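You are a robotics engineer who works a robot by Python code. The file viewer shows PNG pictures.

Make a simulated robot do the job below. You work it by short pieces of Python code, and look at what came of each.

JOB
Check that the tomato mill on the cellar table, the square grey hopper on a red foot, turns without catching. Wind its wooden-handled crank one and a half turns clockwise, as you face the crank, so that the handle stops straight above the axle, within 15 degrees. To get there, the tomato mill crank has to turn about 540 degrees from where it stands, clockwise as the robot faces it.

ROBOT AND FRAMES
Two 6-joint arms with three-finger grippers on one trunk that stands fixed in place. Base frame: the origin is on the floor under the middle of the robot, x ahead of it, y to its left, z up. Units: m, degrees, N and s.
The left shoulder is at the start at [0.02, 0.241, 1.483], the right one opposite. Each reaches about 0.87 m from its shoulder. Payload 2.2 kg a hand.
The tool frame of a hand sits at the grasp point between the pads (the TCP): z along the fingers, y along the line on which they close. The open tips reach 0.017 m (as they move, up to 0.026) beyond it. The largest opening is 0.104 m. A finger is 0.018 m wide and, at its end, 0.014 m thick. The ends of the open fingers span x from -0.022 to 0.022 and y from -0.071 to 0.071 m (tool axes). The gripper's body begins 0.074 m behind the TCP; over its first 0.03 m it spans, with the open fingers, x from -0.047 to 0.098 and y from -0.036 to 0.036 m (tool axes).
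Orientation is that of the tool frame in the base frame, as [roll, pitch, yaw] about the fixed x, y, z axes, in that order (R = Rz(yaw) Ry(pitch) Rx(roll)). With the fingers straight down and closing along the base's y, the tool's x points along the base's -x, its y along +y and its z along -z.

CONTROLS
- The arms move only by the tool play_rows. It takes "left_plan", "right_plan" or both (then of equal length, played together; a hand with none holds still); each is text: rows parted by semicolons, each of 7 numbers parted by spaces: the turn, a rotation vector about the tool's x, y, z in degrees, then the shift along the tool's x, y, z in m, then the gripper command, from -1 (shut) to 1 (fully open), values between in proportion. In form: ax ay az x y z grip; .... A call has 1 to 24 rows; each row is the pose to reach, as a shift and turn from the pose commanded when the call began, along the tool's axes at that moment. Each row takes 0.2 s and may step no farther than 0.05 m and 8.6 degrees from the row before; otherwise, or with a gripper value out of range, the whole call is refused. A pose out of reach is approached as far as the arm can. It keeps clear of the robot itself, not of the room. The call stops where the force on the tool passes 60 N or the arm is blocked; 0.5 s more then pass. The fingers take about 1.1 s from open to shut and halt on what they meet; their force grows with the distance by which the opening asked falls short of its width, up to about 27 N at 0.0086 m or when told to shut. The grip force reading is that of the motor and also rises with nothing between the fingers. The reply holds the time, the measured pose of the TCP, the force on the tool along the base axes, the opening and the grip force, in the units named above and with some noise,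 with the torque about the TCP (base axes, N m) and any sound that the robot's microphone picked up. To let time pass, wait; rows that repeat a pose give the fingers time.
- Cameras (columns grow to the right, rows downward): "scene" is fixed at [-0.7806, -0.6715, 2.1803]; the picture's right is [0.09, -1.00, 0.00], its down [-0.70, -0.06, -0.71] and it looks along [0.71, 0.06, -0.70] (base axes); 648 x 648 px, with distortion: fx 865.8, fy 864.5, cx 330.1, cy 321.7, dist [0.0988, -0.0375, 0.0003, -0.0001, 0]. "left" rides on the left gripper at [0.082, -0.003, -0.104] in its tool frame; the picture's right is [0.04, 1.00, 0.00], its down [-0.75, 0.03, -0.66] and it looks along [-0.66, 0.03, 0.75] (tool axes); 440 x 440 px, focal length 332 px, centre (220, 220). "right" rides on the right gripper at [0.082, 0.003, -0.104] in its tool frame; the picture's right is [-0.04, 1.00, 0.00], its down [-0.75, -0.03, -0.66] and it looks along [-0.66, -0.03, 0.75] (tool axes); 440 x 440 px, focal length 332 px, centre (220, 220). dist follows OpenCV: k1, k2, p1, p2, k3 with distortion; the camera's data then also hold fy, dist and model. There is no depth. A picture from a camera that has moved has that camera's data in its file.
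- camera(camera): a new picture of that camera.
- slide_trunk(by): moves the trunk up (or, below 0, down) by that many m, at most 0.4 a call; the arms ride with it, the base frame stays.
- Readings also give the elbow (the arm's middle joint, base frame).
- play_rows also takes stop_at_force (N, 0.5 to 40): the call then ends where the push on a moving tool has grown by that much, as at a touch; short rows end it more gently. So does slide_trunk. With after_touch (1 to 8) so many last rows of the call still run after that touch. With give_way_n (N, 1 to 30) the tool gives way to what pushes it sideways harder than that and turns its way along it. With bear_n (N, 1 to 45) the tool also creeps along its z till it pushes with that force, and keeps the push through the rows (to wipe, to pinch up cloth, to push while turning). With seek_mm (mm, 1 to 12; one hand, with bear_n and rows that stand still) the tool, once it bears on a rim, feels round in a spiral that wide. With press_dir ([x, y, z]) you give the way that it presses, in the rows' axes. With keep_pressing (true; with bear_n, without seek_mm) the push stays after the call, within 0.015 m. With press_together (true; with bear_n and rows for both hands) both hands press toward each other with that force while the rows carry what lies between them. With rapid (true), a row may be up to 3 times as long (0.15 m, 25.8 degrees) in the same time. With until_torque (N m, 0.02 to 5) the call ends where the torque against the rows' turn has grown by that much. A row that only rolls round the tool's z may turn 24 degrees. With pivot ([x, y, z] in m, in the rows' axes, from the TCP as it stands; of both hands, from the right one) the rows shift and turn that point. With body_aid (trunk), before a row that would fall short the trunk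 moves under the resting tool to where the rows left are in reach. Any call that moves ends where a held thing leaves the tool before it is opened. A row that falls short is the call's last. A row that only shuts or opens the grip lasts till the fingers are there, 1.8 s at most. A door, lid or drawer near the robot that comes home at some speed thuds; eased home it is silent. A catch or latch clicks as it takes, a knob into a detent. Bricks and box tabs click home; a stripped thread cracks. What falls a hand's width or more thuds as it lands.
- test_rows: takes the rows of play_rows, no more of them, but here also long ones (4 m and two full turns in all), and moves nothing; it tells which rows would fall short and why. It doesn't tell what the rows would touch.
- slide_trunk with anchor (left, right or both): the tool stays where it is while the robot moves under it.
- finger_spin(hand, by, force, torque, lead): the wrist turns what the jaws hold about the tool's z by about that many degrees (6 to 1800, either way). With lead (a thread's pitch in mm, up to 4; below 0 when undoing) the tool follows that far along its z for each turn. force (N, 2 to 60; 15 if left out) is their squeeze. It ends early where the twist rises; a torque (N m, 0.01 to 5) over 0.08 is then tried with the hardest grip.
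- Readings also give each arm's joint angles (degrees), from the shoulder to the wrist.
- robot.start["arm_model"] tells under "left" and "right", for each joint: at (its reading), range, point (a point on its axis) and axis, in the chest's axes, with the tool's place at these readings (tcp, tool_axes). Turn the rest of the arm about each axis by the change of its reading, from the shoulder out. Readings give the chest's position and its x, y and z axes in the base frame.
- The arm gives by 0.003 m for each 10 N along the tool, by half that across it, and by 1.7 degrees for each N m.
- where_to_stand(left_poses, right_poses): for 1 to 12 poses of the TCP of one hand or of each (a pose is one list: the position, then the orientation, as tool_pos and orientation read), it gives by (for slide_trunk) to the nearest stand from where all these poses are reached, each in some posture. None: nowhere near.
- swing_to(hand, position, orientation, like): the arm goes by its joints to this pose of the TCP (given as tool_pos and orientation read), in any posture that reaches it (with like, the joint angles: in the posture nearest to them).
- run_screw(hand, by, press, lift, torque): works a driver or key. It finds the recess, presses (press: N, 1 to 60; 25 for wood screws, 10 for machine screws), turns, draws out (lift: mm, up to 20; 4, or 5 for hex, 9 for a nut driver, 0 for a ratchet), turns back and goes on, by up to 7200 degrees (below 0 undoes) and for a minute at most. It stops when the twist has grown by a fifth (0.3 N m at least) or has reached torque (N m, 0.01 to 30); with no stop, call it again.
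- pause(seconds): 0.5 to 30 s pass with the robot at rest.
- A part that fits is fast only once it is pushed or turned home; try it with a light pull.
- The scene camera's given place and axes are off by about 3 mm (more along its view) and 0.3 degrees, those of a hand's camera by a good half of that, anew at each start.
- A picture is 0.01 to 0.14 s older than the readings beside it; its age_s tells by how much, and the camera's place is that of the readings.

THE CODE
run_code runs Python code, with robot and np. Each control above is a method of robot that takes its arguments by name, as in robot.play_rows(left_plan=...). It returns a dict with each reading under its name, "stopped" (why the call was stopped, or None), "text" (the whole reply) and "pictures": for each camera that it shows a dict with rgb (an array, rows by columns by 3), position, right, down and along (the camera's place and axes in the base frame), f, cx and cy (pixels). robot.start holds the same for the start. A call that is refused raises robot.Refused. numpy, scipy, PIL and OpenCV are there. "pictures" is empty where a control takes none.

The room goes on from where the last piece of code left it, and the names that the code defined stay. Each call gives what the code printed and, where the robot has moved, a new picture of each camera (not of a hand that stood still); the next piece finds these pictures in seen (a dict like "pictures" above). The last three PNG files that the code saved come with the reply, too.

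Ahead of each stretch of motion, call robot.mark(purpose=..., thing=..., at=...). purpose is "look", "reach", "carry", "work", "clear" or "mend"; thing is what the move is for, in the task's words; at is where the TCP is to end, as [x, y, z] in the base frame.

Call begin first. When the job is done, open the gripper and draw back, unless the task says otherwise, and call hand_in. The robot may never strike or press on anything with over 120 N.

Request:
begin()

```text
The code runs in /workdir/runs/start0.
time_s: 0.0
left_tool_pos: [0.5001, 0.2402, 0.9517]
left_orientation: [-180.0, -0.1, -180.0]
left_force: [0.2, 0.4, 0.2]
left_moment: [-0.02, 0.03, -0.02]
left_opening: 0.1038
left_finger_force: 0.0
left_joint angles: [23.1, 0.0, 0.0, 69.7, 0.0, -92.8, 0.0]
left_elbow: [0.1835, 0.2386, 1.1807]
right_tool_pos: [0.3819, -0.4047, 1.1726]
right_orientation: [179.9, 0.0, 179.9]
right_force: [-0.1, -0.3, 0.4]
right_moment: [-0.01, 0.01, -0.03]
right_opening: 0.104
right_finger_force: 0.2
right_joint angles: [-42.9, 136.8, 0.0, 114.4, 112.2, -32.7, 31.6]
right_elbow: [0.2129, -0.4752, 1.646]
trunk travel left (down, up): [-0.675, 0.067]
chest position: [0.0005, -0.0008, 1.4822]
chest axes: [[1.0, 0.0, -0.0014], [0.0, 1.0, 0.0001], [0.0014, -0.0001, 1.0]]
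at 0 s; pictures: scene, right, left
```

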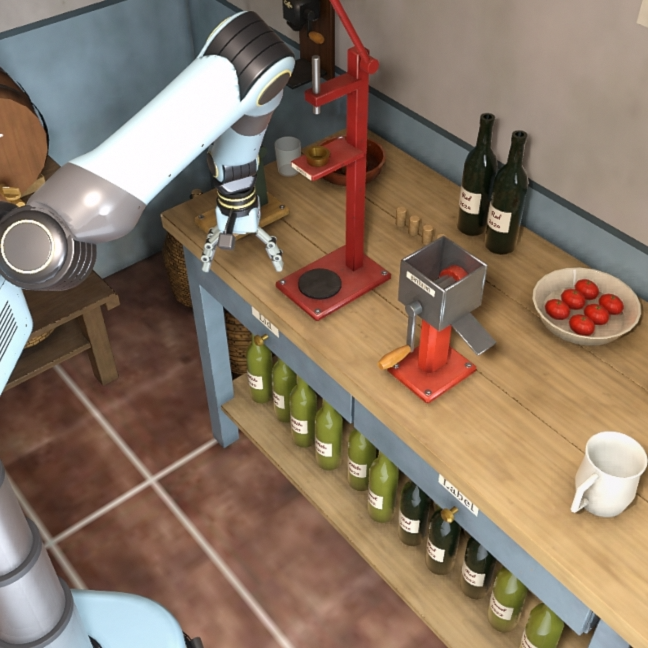

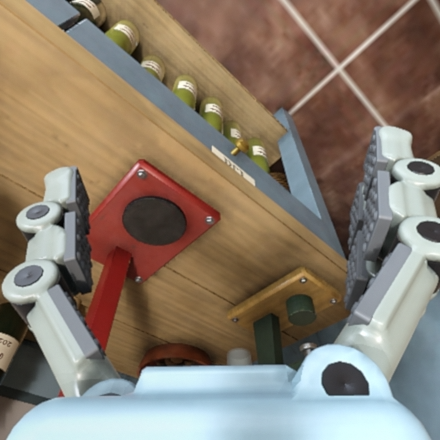

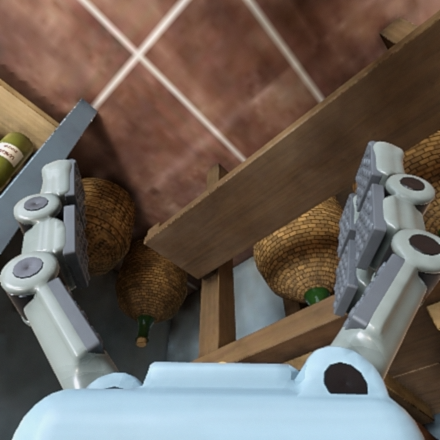

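```python
from PIL import Image
import cv2
S=robot.start
print(S.keys())
for k,p in S['pictures'].items():
    print(k,{a:b for a,b in p.items() if a!='rgb'})
print(S['arm_model'])
im=Image.fromarray(S['pictures']['scene']['rgb'])
im.crop((360,220,520,420)).resize((960,1200),Image.BICUBIC).save('a.png')
im.resize((1296,1296),Image.BICUBIC).save('b.png')
```

```text
dict_keys(['stopped', 'text', 'time_s', 'left_tool_pos', 'left_orientation', 'left_force', 'left_moment', 'left_opening', 'left_finger_force', 'left_joint angles', 'left_elbow', 'right_tool_pos', 'right_orientation', 'right_force', 'right_moment', 'right_opening', 'right_finger_force', 'right_joint angles', 'right_elbow', 'trunk travel left (down, up)', 'chest position', 'chest axes', 'pictures', 'arm_model'])
scene {'position': array([-0.7806, -0.6715,  2.1803]), 'right': array([ 0.09  , -0.9959,  0.    ]), 'down': array([-0.6966, -0.0629, -0.7147]), 'along': array([ 0.7118,  0.0643, -0.6994]), 'f': 865.8, 'cx': 330.1, 'cy': 321.7, 'fy': 864.5, 'dist': array([ 0.0988, -0.0375,  0.0003, -0.0001,  0.    ]), 'model': 'radial', 'age_s': 0.101}
right {'position': array([ 0.3018, -0.4029,  1.2781]), 'right': array([ 3.890e-02,  9.992e-01, -4.000e-04]), 'down': array([ 0.7549, -0.0292,  0.6552]), 'along': array([ 0.6547, -0.0258, -0.7555]), 'f': 331.5, 'cx': 220.0, 'cy': 220.0, 'age_s': 0.103}
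left {'position': array([0.4195, 0.2381, 1.0561]), 'right': array([-3.970e-02,  9.992e-01, -4.000e-04]), 'down': array([0.7543, 0.0302, 0.6559]), 'along': array([ 0.6554,  0.0257, -0.7549]), 'f': 331.5, 'cx': 220.0, 'cy': 220.0, 'age_s': 0.104}
{'left': {'at': [23.13, 0.01, 0.0, 69.74, 0.01, -92.8, 0.01], 'range': [[-66.0, 170.0], [-23.0, 147.0], [0.0, 0.0], [2.0, 144.0], [-164.0, 164.0], [-115.0, 115.0], [-172.0, 172.0]], 'point': [[0.0195, 0.1704, 0.0002], [0.0195, 0.2413, 0.0002], [0.0599, 0.2413, -0.0944], [0.1823, 0.2413, -0.3034], [0.2851, 0.2413, -0.3287], [0.5003, 0.2414, -0.3178], [0.5004, 0.2413, -0.3728]], 'axis': [[0.0, -1.0, 0.0001], [0.9195, 0.0, 0.3931], [0.0, 0.0, 0.0], [0.0, -1.0, 0.0], [-0.9987, 0.0, -0.0504], [0.0, -1.0, 0.0001], [-0.0015, 0.0001, 1.0]], 'slides': [False, False, False, False, False, False, False], 'tcp': [0.5006, 0.2413, -0.53], 'tool_axes': [[-1.0, -0.0002, -0.0015], [-0.0002, 1.0, -0.0001], [0.0015, -0.0001, -1.0]]}, 'right': {'at': [-42.9, 136.83, 0.0, 114.45, 112.15, -32.72, 31.59], 'range': [[-66.0, 170.0], [-23.0, 147.0], [0.0, 0.0], [2.0, 144.0], [-164.0, 164.0], [-115.0, 115.0], [-172.0, 172.0]], 'point': [[0.0195, -0.1701, 0.0003], [0.0195, -0.241, 0.0003], [0.0706, -0.3115, 0.0553], [0.2121, -0.4758, 0.163], [0.2818, -0.4661, 0.084], [0.3813, -0.4051, -0.0971], [0.3814, -0.4051, -0.1521]], 'axis': [[0.0, -1.0, 0.0001], [-0.7328, 0.0001, 0.6805], [0.0, 0.0, 0.0], [0.4656, 0.7294, 0.5012], [0.4616, 0.2831, -0.8407], [0.5238, -0.8518, 0.0008], [0.0014, -0.0001, -1.0]], 'slides': [False, False, False, False, False, False, False], 'tcp': [0.3816, -0.4051, -0.3093], 'tool_axes': [[-1.0, 0.0, -0.0014], [0.0, 1.0, -0.0001], [0.0014, -0.0001, -1.0]]}}
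at 0 s; pictures: a.png, b.png
```

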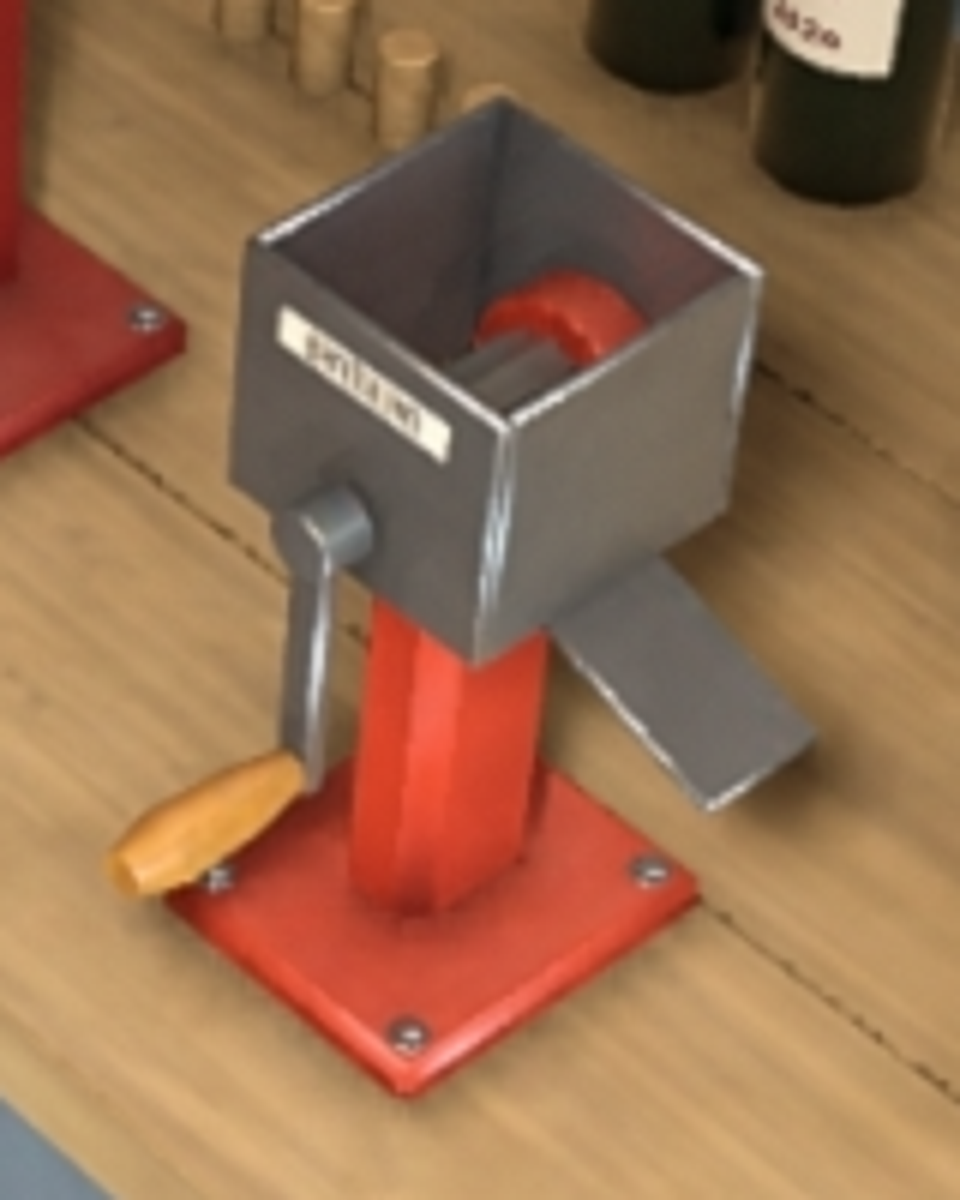

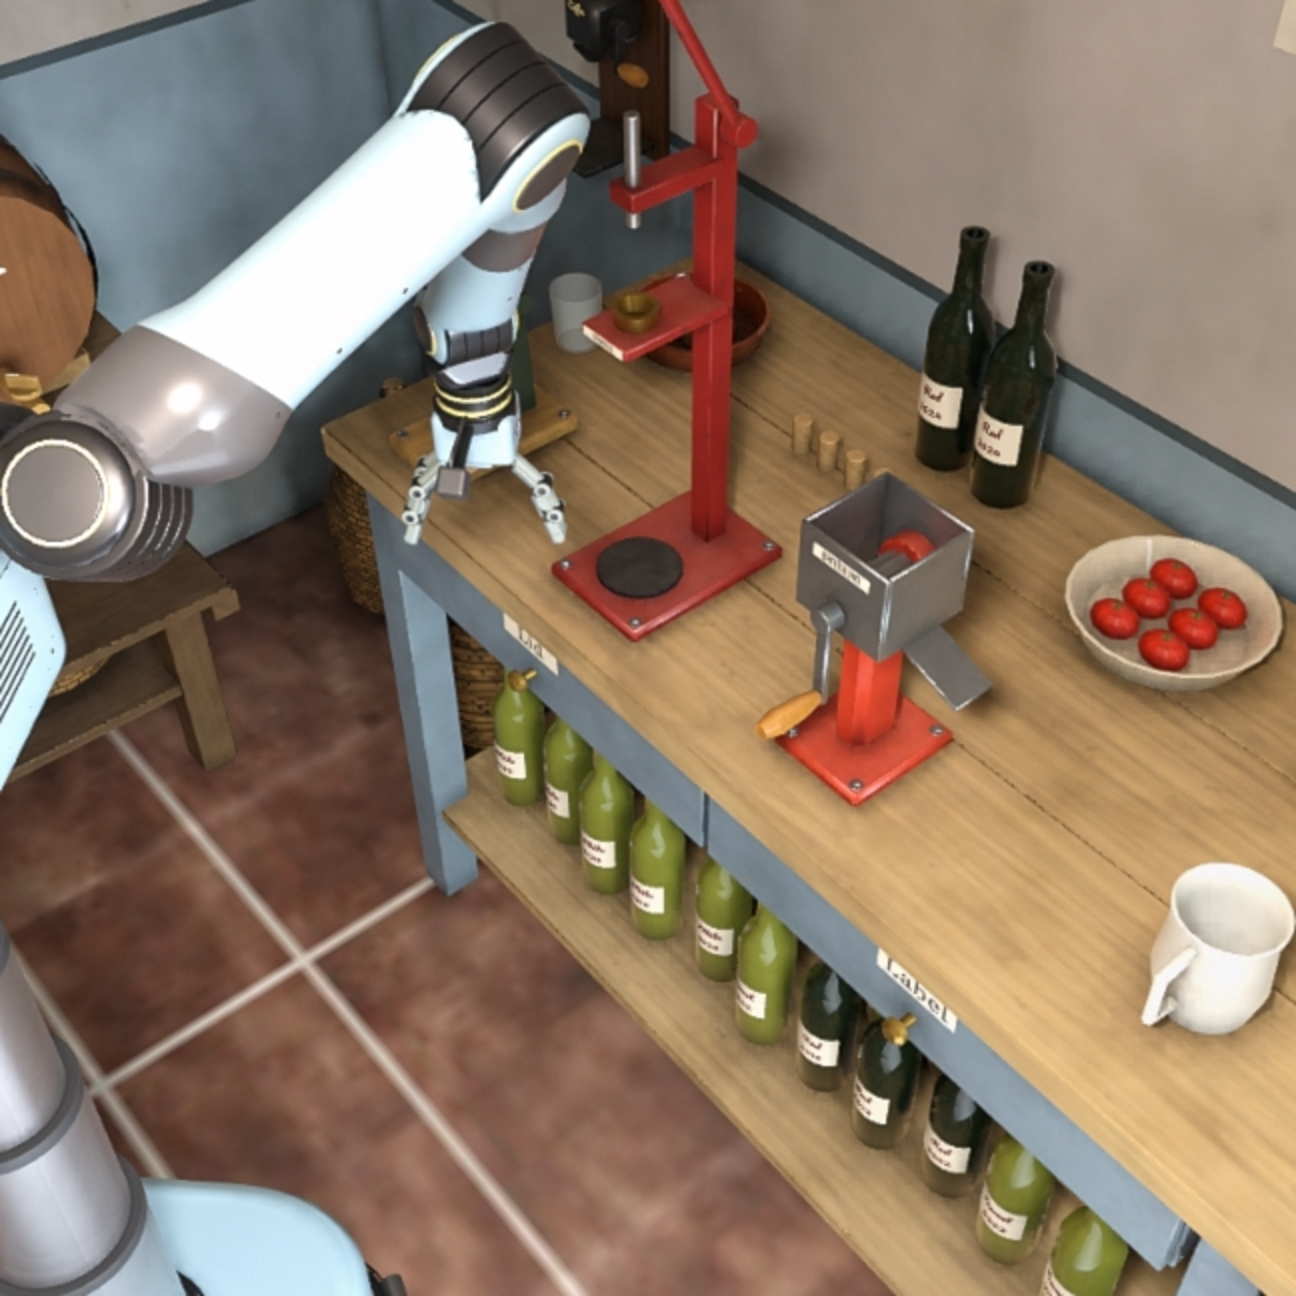

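```python
def ray(p,u,v):
    fy=p.get('fy',p['f'])
    if 'dist' in p:
        K=np.array([[p['f'],0,p['cx']],[0,fy,p['cy']],[0,0,1]])
        x,y=cv2.undistortPoints(np.array([[[u,v]]],float),K,np.array(p['dist'],float))[0,0]
    else:
        x,y=(u-p['cx'])/p['f'],(v-p['cy'])/fy
    d=x*np.array(p['right'])+y*np.array(p['down'])+np.array(p['along'])
    return np.array(p['position']),d/np.linalg.norm(d)
def proj(p,X):
    X=np.atleast_2d(X)-np.array(p['position'])
    c=np.stack([X@p['right'],X@p['down'],X@p['along']],1)
    fy=p.get('fy',p['f'])
    K=np.array([[p['f'],0,p['cx']],[0,fy,p['cy']],[0,0,1]])
    return cv2.projectPoints(c,np.zeros(3),np.zeros(3),K,np.array(p.get('dist',np.zeros(5)),float))[0][:,0]
def tri(*rs):
    A=np.zeros((3,3));b=np.zeros(3)
    for o,d in rs:
        M=np.eye(3)-np.outer(d,d);A+=M;b+=M@o
    X=np.linalg.solve(A,b)
    return X,[np.linalg.norm((np.eye(3)-np.outer(d,d))@(X-o)) for o,d in rs]
def onz(p,u,v,z):
    o,d=ray(p,u,v);return o+d*(z-o[2])/d[2]
P0=S['pictures'];sc=P0['scene'];rc=P0['right']
def crop(p,box,s,name):
    im=Image.fromarray(p['rgb']).crop(box);im=im.resize((im.width*s,im.height*s),Image.BICUBIC);im.save(name)
crop(sc,(260,230,400,330),8,'a.png');crop(rc,(80,140,240,300),6,'b.png')
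for a,b in [((283,283),(209,219)),((317.5,311.5),(141,173)),((320,283),(155,220))]:
    print(tri(ray(sc,*a),ray(rc,*b)))
```

```text
(array([ 0.63764144, -0.4355359 ,  0.89296404]), [np.float64(0.004406614913654022), np.float64(0.004406614913654025)])
(array([ 0.54585291, -0.52190894,  0.9001112 ]), [np.float64(0.004360042511782923), np.float64(0.004360042511783171)])
(array([ 0.63481951, -0.51819607,  0.8987526 ]), [np.float64(0.006711801122927829), np.float64(0.006711801122927568)])
at 0 s; pictures: a.png, b.png
```

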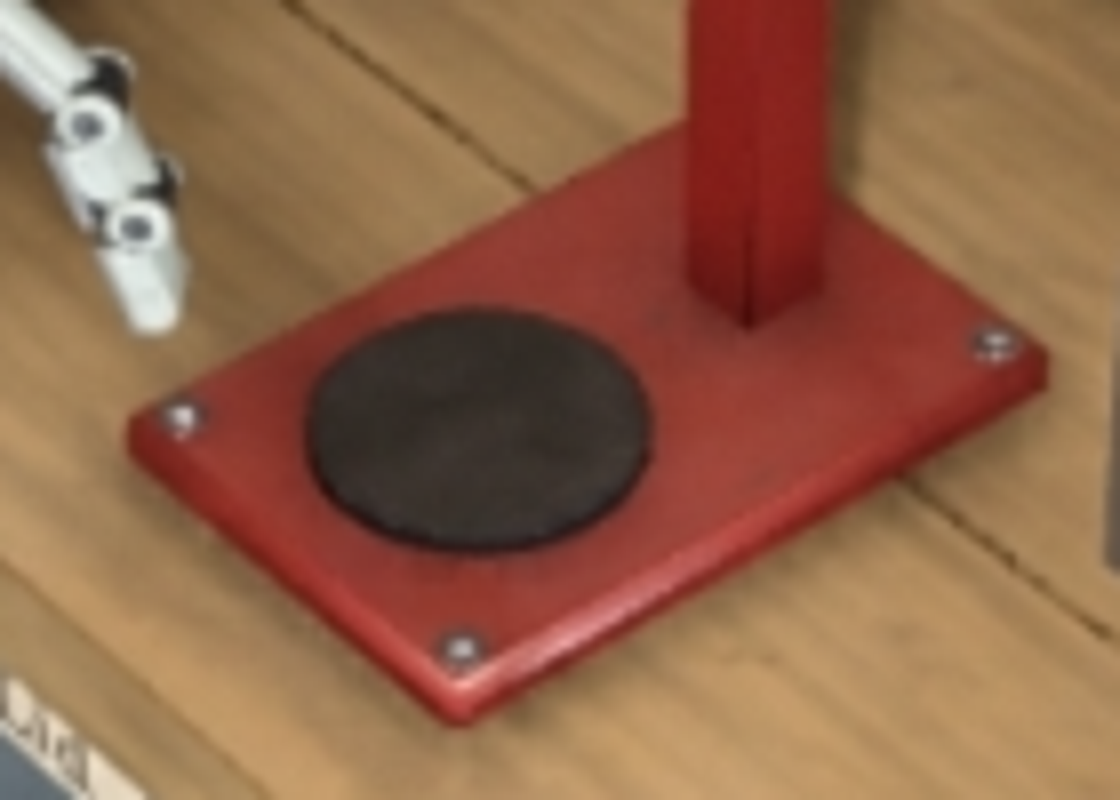

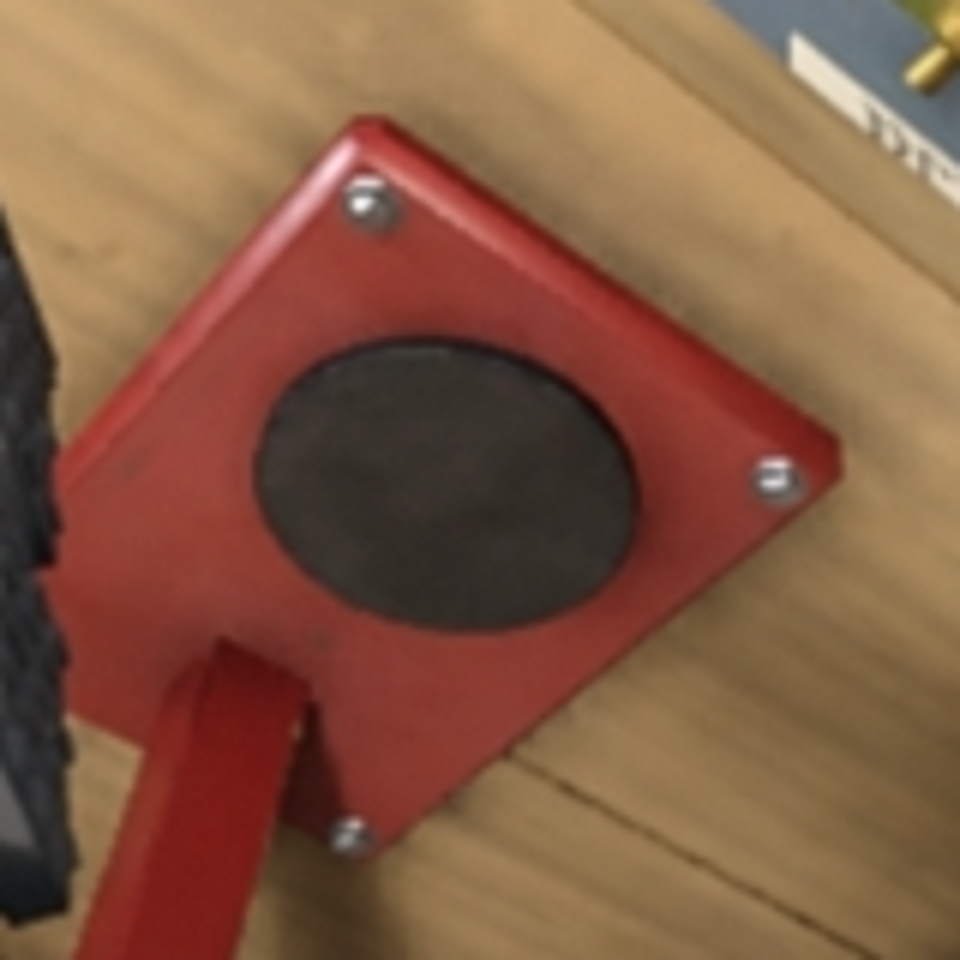

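```python
from scipy.optimize import least_squares
from scipy.spatial.transform import Rotation as Rot
c=lambda x,y:(360+x/6-.5,220+y/6-.5)
for z in (0.89,0.897):
    s=[onz(sc,*c(*q),z) for q in [(218,877),(408,1035),(650,870)]]
    print(z,np.round(s,4),np.linalg.norm(s[0]-s[1]),np.linalg.norm(s[2]-s[1]),np.degrees(np.arctan2(*(s[2]-s[1])[1::-1])),np.degrees(np.arctan2(*(s[0]-s[1])[1::-1]))-90)
# table edge
e=[onz(sc,u,v,0.88) for u,v in [(162,213),(648,640)]];print(e)
obs=dict(s0=(218,877),s1=(408,1035),s2=(650,870),t0=(255,238),t1=(505,425),t2=(762,272),t3=(505,97),b0=(232,480),b1=(478,665),b2=(727,512),hub=(300,540),h0=(292,772),h1=(125,875))
def model(x,zb=0.893):
    cx,cy,yaw,a,b,hw,hd,zt,z0,za,dh,r,d0,d1,off=x
    A=np.array([np.cos(yaw),np.sin(yaw),0]);L=np.array([-np.sin(yaw),np.cos(yaw),0]);Z=np.array([0,0,1.]);C=np.array([cx,cy,0])
    H=C+off*A
    return dict(s0=C-a*A+b*L+zb*Z,s1=C-a*A-b*L+zb*Z,s2=C+a*A-b*L+zb*Z,
      t0=H-hd*A+hw*L+zt*Z,t1=H-hd*A-hw*L+zt*Z,t2=H+hd*A-hw*L+zt*Z,t3=H+hd*A+hw*L+zt*Z,
      b0=H-hd*A+hw*L+z0*Z,b1=H-hd*A-hw*L+z0*Z,b2=H+hd*A-hw*L+z0*Z,
      hub=C-dh*A+za*Z,h0=C-d0*A+(za-r)*Z,h1=C-d1*A+(za-r)*Z)
def res(x):
    m=model(x);return np.concatenate([proj(sc,m[k])[0]-c(*v) for k,v in obs.items()])
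x0=[.5,-.8,-.7,.05,.05,.06,.06,1.15,1.03,1.08,.08,.1,.08,.16,0]
f=least_squares(res,x0);print(np.round(f.x,4),np.degrees(f.x[2]),np.round(f.fun,1))
for k,v in model(f.x).items():print(k,np.round(v,4))
```

```text
0.89 [[ 0.4177 -0.6968  0.89  ]
 [ 0.3529 -0.7612  0.89  ]
 [ 0.4342 -0.8415  0.89  ]] 0.09126137127321067 0.11430433832953579 -44.677524701112674 -45.182864500012585
0.897 [[ 0.4112 -0.6967  0.897 ]
 [ 0.3468 -0.7607  0.897 ]
 [ 0.4276 -0.8406  0.897 ]] 0.09076626966977545 0.11368422644214014 -44.6775247011126 -45.18286450001257
[array([ 0.88548372, -0.10756704,  0.88      ]), array([-0.10977461, -1.10072376,  0.88      ])]
[ 0.4228 -0.7691 -0.7901  0.0569  0.0453  0.054   0.0534  1.1669  1.0685
  1.0967  0.0797  0.1047  0.0742  0.1449 -0.0013] -45.27180252156331 [ 0.  -0.1 -0.2 -0.2  0.2  0.2 -0.5  0.2  0.4  0.1  0.3 -0.1  0.2 -0.1
  0.3 -0.2 -0.1  0.2 -0.6 -0.1 -0.  -0.  -0.1 -0.1  0.1  0.1]
s0 [ 0.415  -0.6968  0.893 ]
s1 [ 0.3506 -0.7605  0.893 ]
s2 [ 0.4307 -0.8414  0.893 ]
t0 [ 0.4226 -0.6922  1.1669]
t1 [ 0.3459 -0.7682  1.1669]
t2 [ 0.4212 -0.8441  1.1669]
t3 [ 0.4979 -0.7681  1.1669]
b0 [ 0.4226 -0.6922  1.0685]
b1 [ 0.3459 -0.7682  1.0685]
b2 [ 0.4212 -0.8441  1.0685]
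hub [ 0.3667 -0.7124  1.0967]
h0 [ 0.3706 -0.7164  0.992 ]
h1 [ 0.3208 -0.6661  0.992 ]
at 0 s; pictures: none, as the robot has not moved
```

```python
AM=S['arm_model']['right']
chest=np.array(S['chest position']);CA=np.array(S['chest axes']).T
def fk(q,chest=chest,full=False):
    R=np.eye(3);t=np.zeros(3);pts=[]
    for i in range(7):
        ax=np.array(AM['axis'][i]);p=np.array(AM['point'][i])
        pts.append(R@p+t)
        if np.linalg.norm(ax)<.5: continue
        Ri=Rot.from_rotvec(ax/np.linalg.norm(ax)*np.radians(q[i]-AM['at'][i])).as_matrix()
        t=R@(p-Ri@p)+t;R=R@Ri
    P=chest+CA@(R@np.array(AM['tcp'])+t);RR=CA@R@np.array(AM['tool_axes']).T
    if full:return P,RR,[chest+CA@p for p in pts]
    return P,RR
idx=[0,1,3,4,5,6]
lo=np.array([AM['range'][i][0] for i in idx]);hi=np.array([AM['range'][i][1] for i in idx])
def ik(P,R,q0,chest=chest):
    def r(x):
        q=np.zeros(7);q[idx]=x;p,rr=fk(q,chest)
        return np.r_[p-P,0.2*Rot.from_matrix(rr@R.T).as_rotvec()]
    f=least_squares(r,np.clip(np.array(q0,float)[idx],lo+.01,hi-.01),bounds=(lo,hi))
    q=np.zeros(7);q[idx]=f.x;return q,np.linalg.norm(f.fun)
q0=np.array(S['right_joint angles']);print(fk(q0))
yaw=np.radians(-45.1);A=np.array([np.cos(yaw),np.sin(yaw),0]);L=np.array([-A[1],A[0],0]);Z=np.array([0,0,1.])
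C=np.array([.4228,-.7691,1.0967]);r=.1047
def Rtool(roll,tilt=0):
    # roll 0: camera below; +90: camera at robot's right
    a=np.radians(roll);x=-Z*np.cos(a)-L*np.sin(a);R=np.stack([x,np.cross(A,x),A],1)
    return Rot.from_rotvec(L*np.radians(tilt)).as_matrix()@R
def circ(th,d=.11):
    a=np.radians(th);return C-d*A+r*(-Z*np.cos(a)+L*np.sin(a))
P_s=np.array(S['right_tool_pos']);R_s=Rot.from_euler('xyz',S['right_orientation'],degrees=True).as_matrix()
from scipy.spatial.transform import Slerp
for roll in (0,45,90,180,-90):
    R=Rtool(roll);q=q0.copy();print('roll',roll)
    sl=Slerp([0,1],Rot.from_matrix([R_s,R]));Pp=circ(0,.22)
    for s in np.linspace(0,1,9)[1:]:
        q,e=ik(P_s+(Pp-P_s)*s,sl(s).as_matrix(),q);print('  app',round(s,2),np.round(q),round(e,4))
    for th in range(0,361,45):
        q,e=ik(circ(th),R,q);print('  ',th,np.round(q),round(e,4),np.round(fk(q,full=True)[2][3],2))
```

```text
(array([ 0.38195077, -0.40602154,  1.17234116]), array([[-1.00000027e+00,  1.70211799e-03,  6.87292146e-04],
       [ 1.70278325e-03,  9.99998404e-01,  5.60365448e-04],
       [-6.86337155e-04,  5.61534715e-04, -1.00000158e+00]]))
roll 0
  app 0.12 [-41. 122.   0. 122.  72. -37.  62.] 0.0
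  app 0.25 [-37.  99.   0. 126.  44. -52.  70.] 0.0
  app 0.38 [-43.  90.   0. 127.  19. -57.  84.] 0.0068
  app 0.5 [-55.  90.   0. 125.  -7. -58. 106.] 0.0004
  app 0.62 [-47.  62.   0. 119. -25. -54.  94.] 0.0
  app 0.75 [-44.  48.   0. 109. -48. -48. 104.] 0.0
  app 0.88 [-38.  38.   0.  96. -73. -47. 122.] 0.0
  app 1.0 [-31.  31.   0.  79. -94. -53. 144.] 0.0
   0 [-14.  35.   0.  61. -99. -44. 151.] 0.0 [-0.02 -0.44  1.2 ]
   45 [-13.  32.   0.  72. -88. -43. 133.] 0.0 [-0.01 -0.42  1.19]
   90 [-16.  37.   0.  90. -69. -47. 113.] 0.0 [-0.03 -0.45  1.21]
   135 [-27.  55.   0. 103. -52. -59. 113.] 0.0 [-0.04 -0.52  1.29]
   180 [-58.  90.   0. 104. -38. -81. 147.] 0.0099 [ 0.04 -0.58  1.46]
   225 [-66.  87.   0.  94. -44. -78. 160.] 0.0097 [ 0.02 -0.58  1.45]
   270 [-43.  60.   0.  80. -70. -55. 154.] 0.0 [-0.07 -0.54  1.34]
   315 [-24.  44.   0.  64. -92. -46. 157.] 0.0 [-0.06 -0.48  1.24]
   360 [-14.  35.   0.  61. -99. -44. 151.] 0.0 [-0.02 -0.44  1.2 ]
roll 45
  app 0.12 [-43. 129.   0. 121.  74. -36.  61.] 0.0
  app 0.25 [-47. 120.   0. 126.  45. -47.  79.] 0.0
  app 0.38 [-54. 116.   0. 127.  22. -57.  93.] 0.0
  app 0.5 [-66. 116.   0. 126.   4. -67. 107.] 0.0035
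  app 0.62 [-66. 100.   0. 123. -12. -68. 100.] 0.0296
  app 0.75 [-40.  43.   0. 110. -43. -55.  59.] 0.0
  app 0.88 [-37.  36.   0.  97. -69. -50.  77.] 0.0
  app 1.0 [-31.  31.   0.  79. -94. -53.  99.] 0.0
   0 [-14.  35.   0.  61. -99. -44. 106.] 0.0 [-0.02 -0.44  1.2 ]
   45 [-13.  32.   0.  72. -88. -43.  88.] 0.0 [-0.01 -0.42  1.19]
   90 [-16.  37.   0.  90. -69. -47.  68.] 0.0 [-0.03 -0.45  1.21]
   135 [-27.  55.   0. 103. -52. -59.  68.] 0.0 [-0.04 -0.52  1.29]
   180 [-58.  90.   0. 104. -38. -81. 102.] 0.0099 [ 0.04 -0.58  1.46]
   225 [-66.  87.   0.  94. -44. -78. 115.] 0.0097 [ 0.02 -0.58  1.45]
   270 [-43.  60.   0.  80. -70. -55. 109.] 0.0 [-0.07 -0.54  1.34]
   315 [-24.  44.   0.  64. -92. -46. 112.] 0.0 [-0.06 -0.48  1.24]
   360 [-14.  35.   0.  61. -99. -44. 106.] 0.0 [-0.02 -0.44  1.2 ]
roll 90
  app 0.12 [-45. 134.   0. 120.  79. -36.  56.] 0.0
  app 0.25 [-51. 132.   0. 124.  53. -45.  74.] 0.0
  app 0.38 [-60. 132.   0. 125.  34. -57.  86.] 0.0
  app 0.5 [-66. 126.   0. 125.  19. -67.  87.] 0.014
  app 0.62 [-66. 108.   0. 124.   1. -72.  74.] 0.0421
  app 0.75 [-35.  38.   0. 110. -43. -61.  18.] 0.0
  app 0.88 [-35.  34.   0.  97. -67. -53.  33.] 0.0
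  app 1.0 [-31.  31.   0.  79. -94. -53.  54.] 0.0
   0 [-14.  35.   0.  61. -99. -44.  61.] 0.0 [-0.02 -0.44  1.2 ]
   45 [-13.  32.   0.  72. -88. -43.  43.] 0.0 [-0.01 -0.42  1.19]
   90 [-16.  37.   0.  90. -69. -47.  23.] 0.0 [-0.03 -0.45  1.21]
   135 [-27.  55.   0. 103. -52. -59.  23.] 0.0 [-0.04 -0.52  1.29]
   180 [-58.  90.   0. 104. -38. -81.  57.] 0.0099 [ 0.04 -0.58  1.46]
   225 [-66.  87.   0.  94. -44. -78.  70.] 0.0097 [ 0.02 -0.58  1.45]
   270 [-43.  60.   0.  80. -70. -55.  64.] 0.0 [-0.07 -0.54  1.34]
   315 [-24.  44.   0.  64. -92. -46.  67.] 0.0 [-0.06 -0.48  1.24]
   360 [-14.  35.   0.  61. -99. -44.  61.] 0.0 [-0.02 -0.44  1.2 ]
roll 180
  app 0.12 [-49. 144.   0. 115.  99. -36.  36.] 0.0
  app 0.25 [-56. 147.   0. 116.  82. -42.  42.] 0.0056
  app 0.38 [-63. 147.   0. 118.  64. -52.  46.] 0.0159
  app 0.5 [-66. 144.   0. 120.  53. -62.  40.] 0.0386
  app 0.62 [-66. 128.   0. 122.  32. -74.  24.] 0.0734
  app 0.75 [-66. 100.   0. 122.  -3. -79.  -3.] 0.0961
  app 0.88 [-30.  28.   0.  93. -71. -59. -51.] 0.0
  app 1.0 [-31.  31.   0.  79. -94. -53. -36.] 0.0
   0 [-14.  35.   0.  61. -99. -44. -29.] 0.0 [-0.02 -0.44  1.2 ]
   45 [-13.  32.   0.  72. -88. -43. -47.] 0.0 [-0.01 -0.42  1.19]
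   90 [-16.  37.   0.  90. -69. -47. -67.] 0.0 [-0.03 -0.45  1.21]
   135 [-27.  55.   0. 103. -52. -59. -67.] 0.0 [-0.04 -0.52  1.29]
   180 [-58.  90.   0. 104. -38. -81. -33.] 0.0099 [ 0.04 -0.58  1.46]
   225 [-66.  87.   0.  94. -44. -78. -20.] 0.0097 [ 0.02 -0.58  1.45]
   270 [-43.  60.   0.  80. -70. -55. -26.] 0.0 [-0.07 -0.54  1.34]
   315 [-24.  44.   0.  64. -92. -46. -23.] 0.0 [-0.06 -0.48  1.24]
   360 [-14.  35.   0.  61. -99. -44. -29.] 0.0 [-0.02 -0.44  1.2 ]
roll -90
  app 0.12 [-33. 106.   0. 120.  78. -42.  54.] 0.0
  app 0.25 [-32.  90.   0. 120.  55. -44.  71.] 0.0299
  app 0.38 [-50.  90.   0. 120.   0. -35. 130.] 0.0451
  app 0.5 [-59.  84.   0. 116. -41. -39. 172.] 0.0276
  app 0.62 [-51.  63.   0. 112. -49. -38. 172.] 0.0235
  app 0.75 [-43.  47.   0. 107. -53. -42. 172.] 0.0438
  app 0.88 [-36.  38.   0. 104. -53. -50. 172.] 0.0757
  app 1.0 [-29.  33.   0.  99. -50. -59. 172.] 0.1138
   0 [-16.  41.   0.  81. -37. -44. 172.] 0.1058 [-0.02 -0.47  1.23]
   45 [-13.  36.   0.  87. -45. -48. 172.] 0.0795 [-0.01 -0.44  1.2 ]
   90 [-13.  37.   0.  97. -46. -54. 172.] 0.0556 [-0.01 -0.45  1.21]
   135 [-16.  47.   0. 106. -41. -65. 172.] 0.0594 [-0.02 -0.49  1.25]
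   180 [-19.  55.   0. 106. -36. -74. 172.] 0.0984 [-0.02 -0.52  1.29]
   225 [-21.  57.   0.  97. -32. -72. 172.] 0.1344 [-0.02 -0.53  1.3 ]
   270 [-22.  55.   0.  86. -29. -59. 172.] 0.1412 [-0.03 -0.52  1.29]
   315 [-20.  49.   0.  80. -30. -47. 172.] 0.1266 [-0.03 -0.5   1.26]
   360 [-16.  41.   0.  81. -37. -44. 172.] 0.1058 [-0.02 -0.47  1.23]
at 0 s; pictures: none, as the robot has not moved
```

```python
for dz in (0.02,0.035,0.05,0.065):
    ch=chest+[0,0,dz];R=Rtool(90);q=np.array([-14,35,0,61,-99,-44,61.]);print('dz',dz)
    for th in range(0,361,30):
        q,e=ik(circ(th,.112),R,q,ch);print('  ',th,np.round(q),round(e,4))
eul=lambda R:list(Rot.from_matrix(R).as_euler('xyz',degrees=True))
for roll in (0,90):
    print(robot.where_to_stand(right_poses=[list(circ(th,.112))+eul(Rtool(roll)) for th in range(0,360,30)])['text'])
```

```text
dz 0.02
   0 [ -11.   32.    0.   54. -106.  -44.   67.] 0.0
   30 [ -10.   30.    0.   61. -100.  -43.   55.] 0.0
   60 [-11.  30.   0.  73. -88. -43.  40.] 0.0
   90 [-15.  34.   0.  86. -74. -46.  26.] 0.0
   120 [-21.  44.   0.  96. -61. -52.  21.] 0.0
   150 [-32.  59.   0. 103. -52. -61.  29.] 0.0
   180 [-54.  83.   0. 103. -43. -75.  53.] 0.0
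   210 [-66.  89.   0.  97. -42. -79.  68.] 0.0035
   240 [-52.  70.   0.  88. -59. -63.  63.] 0.0
   270 [-38.  55.   0.  76. -76. -52.  65.] 0.0
   300 [-26.  45.   0.  63. -93. -46.  70.] 0.0
   330 [ -16.   37.    0.   55. -104.  -45.   72.] 0.0
   360 [ -11.   32.    0.   54. -106.  -44.   67.] 0.0
dz 0.035
   0 [  -8.   31.    0.   48. -112.  -45.   72.] 0.0
   30 [  -7.   29.    0.   56. -105.  -44.   60.] 0.0
   60 [-10.  29.   0.  69. -93. -43.  44.] 0.0
   90 [-14.  33.   0.  82. -78. -45.  29.] 0.0
   120 [-20.  41.   0.  93. -65. -50.  23.] 0.0
   150 [-30.  55.   0. 100. -55. -58.  29.] 0.0
   180 [-45.  72.   0. 101. -49. -67.  46.] 0.0
   210 [-55.  77.   0.  95. -51. -69.  59.] 0.0
   240 [-47.  65.   0.  85. -64. -59.  61.] 0.0
   270 [-35.  52.   0.  72. -81. -50.  67.] 0.0
   300 [-23.  43.   0.  59. -98. -46.  74.] 0.0
   330 [ -13.   36.    0.   49. -110.  -45.   77.] 0.0
   360 [  -8.   31.    0.   48. -112.  -45.   72.] 0.0
dz 0.05
   0 [  -4.   29.    0.   40. -118.  -47.   78.] 0.0
   30 [  -5.   27.    0.   50. -110.  -44.   65.] 0.0
   60 [ -8.  27.   0.  64. -97. -43.  48.] 0.0
   90 [-12.  31.   0.  79. -82. -44.  33.] 0.0
   120 [-18.  39.   0.  90. -68. -48.  25.] 0.0
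   150 [-28.  52.   0.  98. -58. -55.  29.] 0.0
   180 [-41.  65.   0.  98. -54. -62.  43.] 0.0
   210 [-48.  69.   0.  93. -56. -63.  55.] 0.0
   240 [-42.  60.   0.  82. -69. -55.  61.] 0.0
   270 [-31.  49.   0.  68. -86. -48.  69.] 0.0
   300 [ -19.   41.    0.   53. -104.  -45.   78.] 0.0
   330 [  -9.   34.    0.   42. -116.  -46.   82.] 0.0
   360 [  -4.   29.    0.   40. -118.  -47.   78.] 0.0
dz 0.065
   0 [   1.   28.    0.   30. -126.  -49.   84.] 0.0
   30 [  -1.   26.    0.   43. -116.  -46.   70.] 0.0
   60 [  -6.   26.    0.   59. -102.  -43.   53.] 0.0
   90 [-11.  29.   0.  75. -86. -43.  36.] 0.0
   120 [-17.  37.   0.  87. -72. -47.  27.] 0.0
   150 [-26.  49.   0.  95. -62. -53.  29.] 0.0
   180 [-37.  60.   0.  96. -58. -59.  42.] 0.0
   210 [-43.  64.   0.  90. -61. -59.  53.] 0.0
   240 [-39.  56.   0.  79. -73. -53.  62.] 0.0
   270 [-28.  47.   0.  64. -91. -47.  71.] 0.0
   300 [ -16.   39.    0.   47. -110.  -46.   82.] 0.0
   330 [  -4.   32.    0.   32. -124.  -49.   88.] 0.0
   360 [   1.   28.    0.   30. -126.  -49.   84.] 0.0
solution.py:74: UserWarning: Gimbal lock detected. Setting third angle to zero since it is not possible to uniquely determine all angles.
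by: None
by: None
at 0 s; pictures: scene
```

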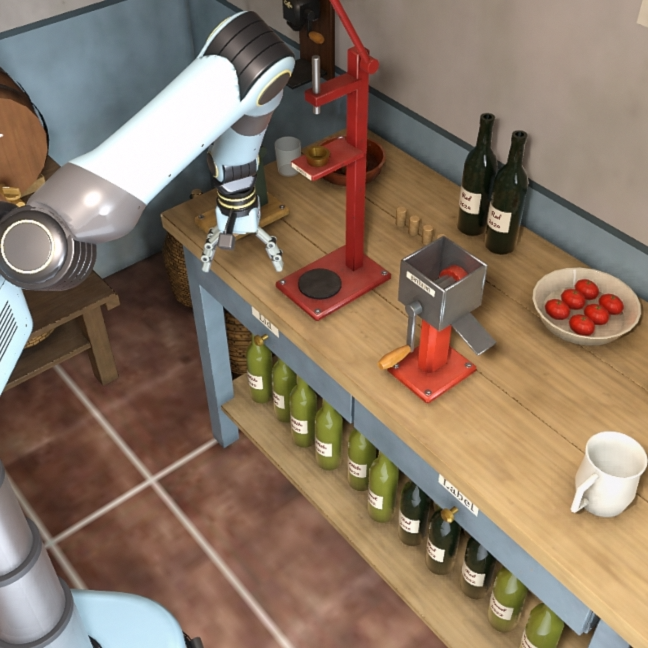

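```python
import warnings;warnings.filterwarnings('ignore')
for th in range(0,360,30):
    print(th,robot.where_to_stand(right_poses=[list(circ(th,.112))+eul(Rtool(90))])['text'])
Ry=lambda d:Rot.from_euler('z',d,degrees=True).as_matrix()
for dy in (0,-4,-8,-12,-16,-20):
    print('yaw',dy,robot.where_to_stand(right_poses=[list(circ(th,.112))+eul(Ry(dy)@Rtool(90)) for th in range(0,360,30)])['text'])
for t in (-15,-10,-5,5,10,15):
    print('tilt',t,robot.where_to_stand(right_poses=[list(circ(th,.112))+eul(Rtool(90,t)) for th in range(0,360,30)])['text'])
```

```text
0 by: -0.1
30 by: -0.1
60 by: -0.1
90 by: 0.0
120 by: 0.0
150 by: 0.0
180 by: None
210 by: None
240 by: 0.0
270 by: 0.0
300 by: -0.1
330 by: -0.1
yaw 0 by: None
yaw -4 by: None
yaw -8 by: None
yaw -12 by: None
yaw -16 by: 0.0
yaw -20 by: 0.0
tilt -15 by: None
tilt -10 by: None
tilt -5 by: None
tilt 5 by: None
tilt 10 by: None
tilt 15 by: None
at 0 s; pictures: scene
```

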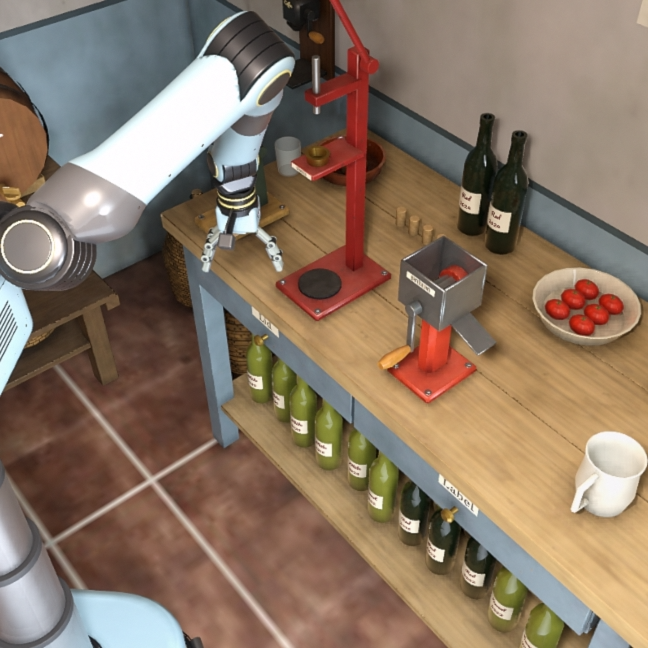

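```python
ch=chest+[0,0,.045]
Pp=circ(0,.215)+[0,0,.0];R0=Rtool(0)
for qs in ([-25,28,0,66,-105,-50,150],[-25,28,0,66,75,50,-30]):
    qg,e=ik(Pp,R0,qs,ch);print(np.round(qg,1),e)
    for s in np.linspace(0,1,11):
        q=q0+(qg-q0)*s;p,R,pts=fk(q,ch,True)
        print('  ',round(s,1),np.round(p,3),'z',np.round(R[:,2],2),'d',round(-(p-C)@A,3),'lat',round((p-C)@L,3),'elbow',np.round(pts[3],2),'wrist',np.round(pts[5],2))
    q=qg
    for th in range(0,361,30):
        q,e=ik(circ(th,.112),R0,q,ch);print('     ',th,np.round(q),round(e,4))
cam=dict(position=Pp+R0@[.082,.003,-.104],right=R0@[-.04,1,0],down=R0@[-.75,-.03,-.66],along=R0@[-.66,-.03,.75],f=332,cx=220,cy=220)
m=model(f.x)
for k in ('hub','h0','h1','t0','t1','b0','b1'):print(k,proj(cam,m[k]))
```

```text
[ -23.2   26.5    0.    65.  -105.8  -52.   153.6] 1.613763204016349e-10
   0.0 [ 0.382 -0.406  1.217] z [ 0.  0. -1.] d 0.286 lat 0.227 elbow [ 0.21 -0.48  1.69] wrist [ 0.38 -0.41  1.43]
   0.1 [ 0.415 -0.481  1.215] z [ 0.18 -0.11 -0.98] d 0.21 lat 0.198 elbow [ 0.17 -0.52  1.66] wrist [ 0.38 -0.46  1.42]
   0.2 [ 0.435 -0.559  1.212] z [ 0.33 -0.24 -0.91] d 0.14 lat 0.157 elbow [ 0.13 -0.55  1.62] wrist [ 0.36 -0.51  1.41]
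   0.3 [ 0.438 -0.636  1.207] z [ 0.45 -0.39 -0.8 ] d 0.084 lat 0.105 elbow [ 0.09 -0.58  1.57] wrist [ 0.34 -0.55  1.38]
   0.4 [ 0.424 -0.703  1.198] z [ 0.52 -0.54 -0.67] d 0.046 lat 0.048 elbow [ 0.05 -0.58  1.52] wrist [ 0.31 -0.59  1.34]
   0.5 [ 0.396 -0.754  1.183] z [ 0.54 -0.66 -0.52] d 0.03 lat -0.008 elbow [ 0.02 -0.58  1.47] wrist [ 0.28 -0.61  1.29]
   0.6 [ 0.36  -0.782  1.158] z [ 0.54 -0.76 -0.36] d 0.036 lat -0.054 elbow [-0.01 -0.57  1.41] wrist [ 0.24 -0.62  1.24]
   0.7 [ 0.323 -0.783  1.125] z [ 0.54 -0.81 -0.23] d 0.06 lat -0.081 elbow [-0.04 -0.54  1.36] wrist [ 0.21 -0.61  1.17]
   0.8 [ 0.294 -0.756  1.085] z [ 0.56 -0.82 -0.11] d 0.1 lat -0.082 elbow [-0.06 -0.5   1.31] wrist [ 0.17 -0.58  1.11]
   0.9 [ 0.276 -0.701  1.039] z [ 0.62 -0.79 -0.04] d 0.152 lat -0.056 elbow [-0.07 -0.45  1.27] wrist [ 0.14 -0.53  1.05]
   1.0 [ 0.271 -0.617  0.992] z [ 0.71 -0.71 -0.  ] d 0.215 lat 0.0 elbow [-0.07 -0.39  1.23] wrist [ 0.12 -0.47  0.99]
      0 [  -5.   30.    0.   43. -116.  -46.  166.] 0.0
      30 [  -6.   28.    0.   52. -109.  -44.  153.] 0.0
      60 [ -8.  28.   0.  66. -96. -43. 137.] 0.0
      90 [-13.  32.   0.  80. -81. -44. 121.] 0.0
      120 [-19.  40.   0.  91. -67. -49. 114.] 0.0
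      150 [-29.  53.   0.  98. -57. -56. 119.] 0.0
      180 [-42.  67.   0.  99. -52. -64. 134.] 0.0
      210 [-50.  71.   0.  94. -55. -65. 146.] 0.0
      240 [-44.  61.   0.  83. -67. -56. 151.] 0.0
      270 [-33.  50.   0.  69. -84. -48. 158.] 0.0
      300 [ -21.   41.    0.   55. -102.  -45.  166.] 0.0
      330 [ -10.   34.    0.   44. -114.  -46.  170.] 0.0
      360 [  -5.   30.    0.   43. -116.  -46.  166.] 0.0
[-23.2  26.4   0.   65.   74.2  52.  -26.4] 1.698831960369626e-08
   0.0 [ 0.382 -0.406  1.217] z [ 0.  0. -1.] d 0.286 lat 0.227 elbow [ 0.21 -0.48  1.69] wrist [ 0.38 -0.41  1.43]
   0.1 [ 0.43  -0.433  1.218] z [ 0.25  0.12 -0.96] d 0.233 lat 0.243 elbow [ 0.17 -0.52  1.66] wrist [ 0.38 -0.46  1.42]
   0.2 [ 0.467 -0.472  1.223] z [ 0.48  0.17 -0.86] d 0.179 lat 0.241 elbow [ 0.13 -0.55  1.62] wrist [ 0.36 -0.51  1.41]
   0.3 [ 0.487 -0.521  1.226] z [ 0.68  0.15 -0.72] d 0.131 lat 0.221 elbow [ 0.09 -0.58  1.57] wrist [ 0.34 -0.55  1.38]
   0.4 [ 0.49  -0.572  1.222] z [ 0.83  0.08 -0.56] d 0.092 lat 0.186 elbow [ 0.05 -0.58  1.52] wrist [ 0.31 -0.59  1.34]
   0.5 [ 0.475 -0.621  1.207] z [ 0.91 -0.04 -0.4 ] d 0.068 lat 0.141 elbow [ 0.02 -0.58  1.47] wrist [ 0.28 -0.61  1.29]
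   0.6 [ 0.445 -0.66   1.18 ] z [ 0.95 -0.18 -0.26] d 0.061 lat 0.093 elbow [-0.01 -0.57  1.41] wrist [ 0.24 -0.62  1.24]
   0.7 [ 0.405 -0.682  1.141] z [ 0.93 -0.33 -0.15] d 0.074 lat 0.049 elbow [-0.04 -0.54  1.36] wrist [ 0.21 -0.61  1.17]
   0.8 [ 0.36  -0.684  1.094] z [ 0.88 -0.48 -0.07] d 0.105 lat 0.015 elbow [-0.06 -0.5   1.31] wrist [ 0.17 -0.58  1.11]
   0.9 [ 0.314 -0.662  1.042] z [ 0.8  -0.6  -0.02] d 0.153 lat -0.002 elbow [-0.07 -0.45  1.27] wrist [ 0.14 -0.53  1.05]
   1.0 [ 0.271 -0.617  0.992] z [ 0.71 -0.71 -0.  ] d 0.215 lat 0.0 elbow [-0.07 -0.39  1.23] wrist [ 0.12 -0.47  0.99]
      0 [ -5.  30.   0.  43.  64.  46. -14.] 0.0
      30 [ -6.  28.   0.  52.  71.  44. -27.] 0.0
      60 [ -8.  28.   0.  66.  84.  43. -43.] 0.0
      90 [-13.  31.   0.  80.  99.  44. -59.] 0.0
      120 [-19.  40.   0.  91. 113.  49. -66.] 0.0
      150 [-29.  53.   0.  98. 123.  56. -61.] 0.0
      180 [-42.  67.   0.  99. 128.  64. -46.] 0.0
      210 [-50.  71.   0.  94. 125.  65. -34.] 0.0
      240 [-44.  61.   0.  83. 113.  56. -29.] 0.0
      270 [-33.  50.   0.  69.  96.  48. -22.] 0.0
      300 [-21.  41.   0.  55.  78.  45. -14.] 0.0
      330 [-10.  34.   0.  44.  66.  46. -10.] 0.0
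      360 [ -5.  30.   0.  43.  64.  46. -14.] 0.0
hub [[225.17783674 200.44084602]]
h0 [[220.722712    80.39135038]]
h1 [[221.31108443 124.1558769 ]]
t0 [[275.68144882 235.0880192 ]]
t1 [[178.17606827 238.06929978]]
b0 [[283.34665455 157.01710186]]
b1 [[164.95489258 161.40321543]]
at 0 s; pictures: none, as the robot has not moved
```

```python
tips=np.array([[x,y,z] for x in(-.022,.022) for y in(-.075,.075) for z in(.02,-.05)]+[[.11,0,-.09],[-.047,0,-.08]])
def sweep(qg):
    ps=[];dm=9
    for s in np.linspace(0,1,21):
        p,R=fk(q0+(qg-q0)*s,ch);ps.append(p);dm=min(dm,(-((p+tips@R.T)-C)@A).min())
    ps=np.array(ps);u=ps[-1]-ps[0];u/=np.linalg.norm(u);dv=ps-ps[0];dev=np.linalg.norm(dv-np.outer(dv@u,u),axis=1).max()
    return dm,np.linalg.norm(np.diff(ps,axis=0),axis=1).sum(),dev,ps
out=[]
for d in (.26,.30,.34,.38):
  for lat in (0,.05,.1):
    for z in (1.0,1.05,1.1):
      for tilt in (0,20,40):
        P=C-d*A+lat*L;P[2]=z
        for qs in ([-25,28,0,66,-105,-50,150],[-25,28,0,66,75,50,-30]):
            qg,e=ik(P,Rtool(0,tilt),qs,ch)
            if e>1e-4:continue
            dm,ln,dev,ps=sweep(qg)
            out.append((round(dm,3),round(ln+np.linalg.norm(P-Pp),3),round(dev,3),d,lat,z,tilt,np.round(qg)))
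good=[o for o in out if o[0]>.13];good.sort(key=lambda o:o[1])
for o in good[:25]:print(o)
print()
good=[o for o in out if o[0]>.17];good.sort(key=lambda o:o[1])
for o in good[:15]:print(o)
```

```text
(np.float64(0.194), np.float64(0.341), np.float64(0.011), 0.26, 0.1, 1.1, 40, array([-37.,  51.,   0., 122., -12., -66.,  89.]))
(np.float64(0.174), np.float64(0.352), np.float64(0.034), 0.26, 0.05, 1.05, 40, array([-43.,  51.,   0., 113., -18., -55.,  97.]))
(np.float64(0.202), np.float64(0.353), np.float64(0.018), 0.26, 0.05, 1.1, 40, array([-53.,  71.,   0., 122., -14., -63., 115.]))
(np.float64(0.169), np.float64(0.365), np.float64(0.042), 0.26, 0.1, 1.05, 40, array([-33.,  40.,   0., 113., -18., -58.,  82.]))
(np.float64(0.215), np.float64(0.367), np.float64(0.02), 0.3, 0.1, 1.1, 40, array([-41.,  47.,   0., 127., -18., -68.,  88.]))
(np.float64(0.176), np.float64(0.374), np.float64(0.038), 0.26, 0, 1.05, 40, array([-54.,  63.,   0., 111., -22., -52., 115.]))
(np.float64(0.197), np.float64(0.379), np.float64(0.034), 0.3, 0.05, 1.05, 40, array([-47.,  47.,   0., 118., -24., -57.,  97.]))
(np.float64(0.217), np.float64(0.381), np.float64(0.026), 0.3, 0.05, 1.1, 40, array([-56.,  66.,   0., 126., -19., -67., 113.]))
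(np.float64(0.193), np.float64(0.384), np.float64(0.039), 0.3, 0.1, 1.05, 40, array([-38.,  36.,   0., 118., -23., -59.,  82.]))
(np.float64(0.156), np.float64(0.387), np.float64(0.044), 0.26, 0.1, 1.1, 20, array([-36.,  34.,   0., 115., -48., -56.,  95.]))
(np.float64(0.16), np.float64(0.39), np.float64(0.05), 0.26, 0.05, 1.1, 20, array([-45.,  44.,   0., 115., -48., -59., 108.]))
(np.float64(0.143), np.float64(0.4), np.float64(0.073), 0.26, 0.05, 1.0, 40, array([-37.,  40.,   0., 103., -24., -47.,  90.]))
(np.float64(0.142), np.float64(0.405), np.float64(0.072), 0.26, 0, 1.0, 40, array([-44.,  48.,   0., 102., -26., -43., 103.]))
(np.float64(0.198), np.float64(0.406), np.float64(0.04), 0.3, 0, 1.05, 40, array([-57.,  59.,   0., 116., -27., -55., 116.]))
(np.float64(0.18), np.float64(0.413), np.float64(0.055), 0.3, 0.1, 1.1, 20, array([-40.,  28.,   0., 119., -53., -56.,  94.]))
(np.float64(0.217), np.float64(0.414), np.float64(0.031), 0.34, 0.1, 1.1, 40, array([-45.,  40.,   0., 131., -24., -68.,  85.]))
(np.float64(0.183), np.float64(0.42), np.float64(0.061), 0.3, 0.05, 1.1, 20, array([-49.,  39.,   0., 118., -53., -59., 107.]))
(np.float64(0.162), np.float64(0.422), np.float64(0.059), 0.26, 0, 1.1, 20, array([-54.,  55.,   0., 113., -49., -62., 123.]))
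(np.float64(0.209), np.float64(0.422), np.float64(0.042), 0.34, 0.1, 1.05, 40, array([-42.,  30.,   0., 122., -29., -59.,  81.]))
(np.float64(0.212), np.float64(0.423), np.float64(0.04), 0.34, 0.05, 1.05, 40, array([-51.,  42.,   0., 121., -29., -58.,  96.]))
(np.float64(0.167), np.float64(0.425), np.float64(0.067), 0.3, 0.05, 1.0, 40, array([-41.,  37.,   0., 108., -29., -49.,  92.]))
(np.float64(0.217), np.float64(0.427), np.float64(0.037), 0.34, 0.05, 1.1, 40, array([-58.,  58.,   0., 131., -24., -68., 108.]))
(np.float64(0.139), np.float64(0.431), np.float64(0.081), 0.26, 0.1, 1.0, 40, array([-30.,  32.,   0., 104., -24., -50.,  80.]))
(np.float64(0.166), np.float64(0.44), np.float64(0.068), 0.3, 0, 1.0, 40, array([-48.,  45.,   0., 106., -31., -46., 105.]))
(np.float64(0.151), np.float64(0.441), np.float64(0.084), 0.3, 0.05, 1.05, 20, array([-43.,  31.,   0., 108., -61., -51., 109.]))

(np.float64(0.194), np.float64(0.341), np.float64(0.011), 0.26, 0.1, 1.1, 40, array([-37.,  51.,   0., 122., -12., -66.,  89.]))
(np.float64(0.174), np.float64(0.352), np.float64(0.034), 0.26, 0.05, 1.05, 40, array([-43.,  51.,   0., 113., -18., -55.,  97.]))
(np.float64(0.202), np.float64(0.353), np.float64(0.018), 0.26, 0.05, 1.1, 40, array([-53.,  71.,   0., 122., -14., -63., 115.]))
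(np.float64(0.215), np.float64(0.367), np.float64(0.02), 0.3, 0.1, 1.1, 40, array([-41.,  47.,   0., 127., -18., -68.,  88.]))
(np.float64(0.176), np.float64(0.374), np.float64(0.038), 0.26, 0, 1.05, 40, array([-54.,  63.,   0., 111., -22., -52., 115.]))
(np.float64(0.197), np.float64(0.379), np.float64(0.034), 0.3, 0.05, 1.05, 40, array([-47.,  47.,   0., 118., -24., -57.,  97.]))
(np.float64(0.217), np.float64(0.381), np.float64(0.026), 0.3, 0.05, 1.1, 40, array([-56.,  66.,   0., 126., -19., -67., 113.]))
(np.float64(0.193), np.float64(0.384), np.float64(0.039), 0.3, 0.1, 1.05, 40, array([-38.,  36.,   0., 118., -23., -59.,  82.]))
(np.float64(0.198), np.float64(0.406), np.float64(0.04), 0.3, 0, 1.05, 40, array([-57.,  59.,   0., 116., -27., -55., 116.]))
(np.float64(0.18), np.float64(0.413), np.float64(0.055), 0.3, 0.1, 1.1, 20, array([-40.,  28.,   0., 119., -53., -56.,  94.]))
(np.float64(0.217), np.float64(0.414), np.float64(0.031), 0.34, 0.1, 1.1, 40, array([-45.,  40.,   0., 131., -24., -68.,  85.]))
(np.float64(0.183), np.float64(0.42), np.float64(0.061), 0.3, 0.05, 1.1, 20, array([-49.,  39.,   0., 118., -53., -59., 107.]))
(np.float64(0.209), np.float64(0.422), np.float64(0.042), 0.34, 0.1, 1.05, 40, array([-42.,  30.,   0., 122., -29., -59.,  81.]))
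(np.float64(0.212), np.float64(0.423), np.float64(0.04), 0.34, 0.05, 1.05, 40, array([-51.,  42.,   0., 121., -29., -58.,  96.]))
(np.float64(0.217), np.float64(0.427), np.float64(0.037), 0.34, 0.05, 1.1, 40, array([-58.,  58.,   0., 131., -24., -68., 108.]))
at 0 s; pictures: none, as the robot has not moved
```

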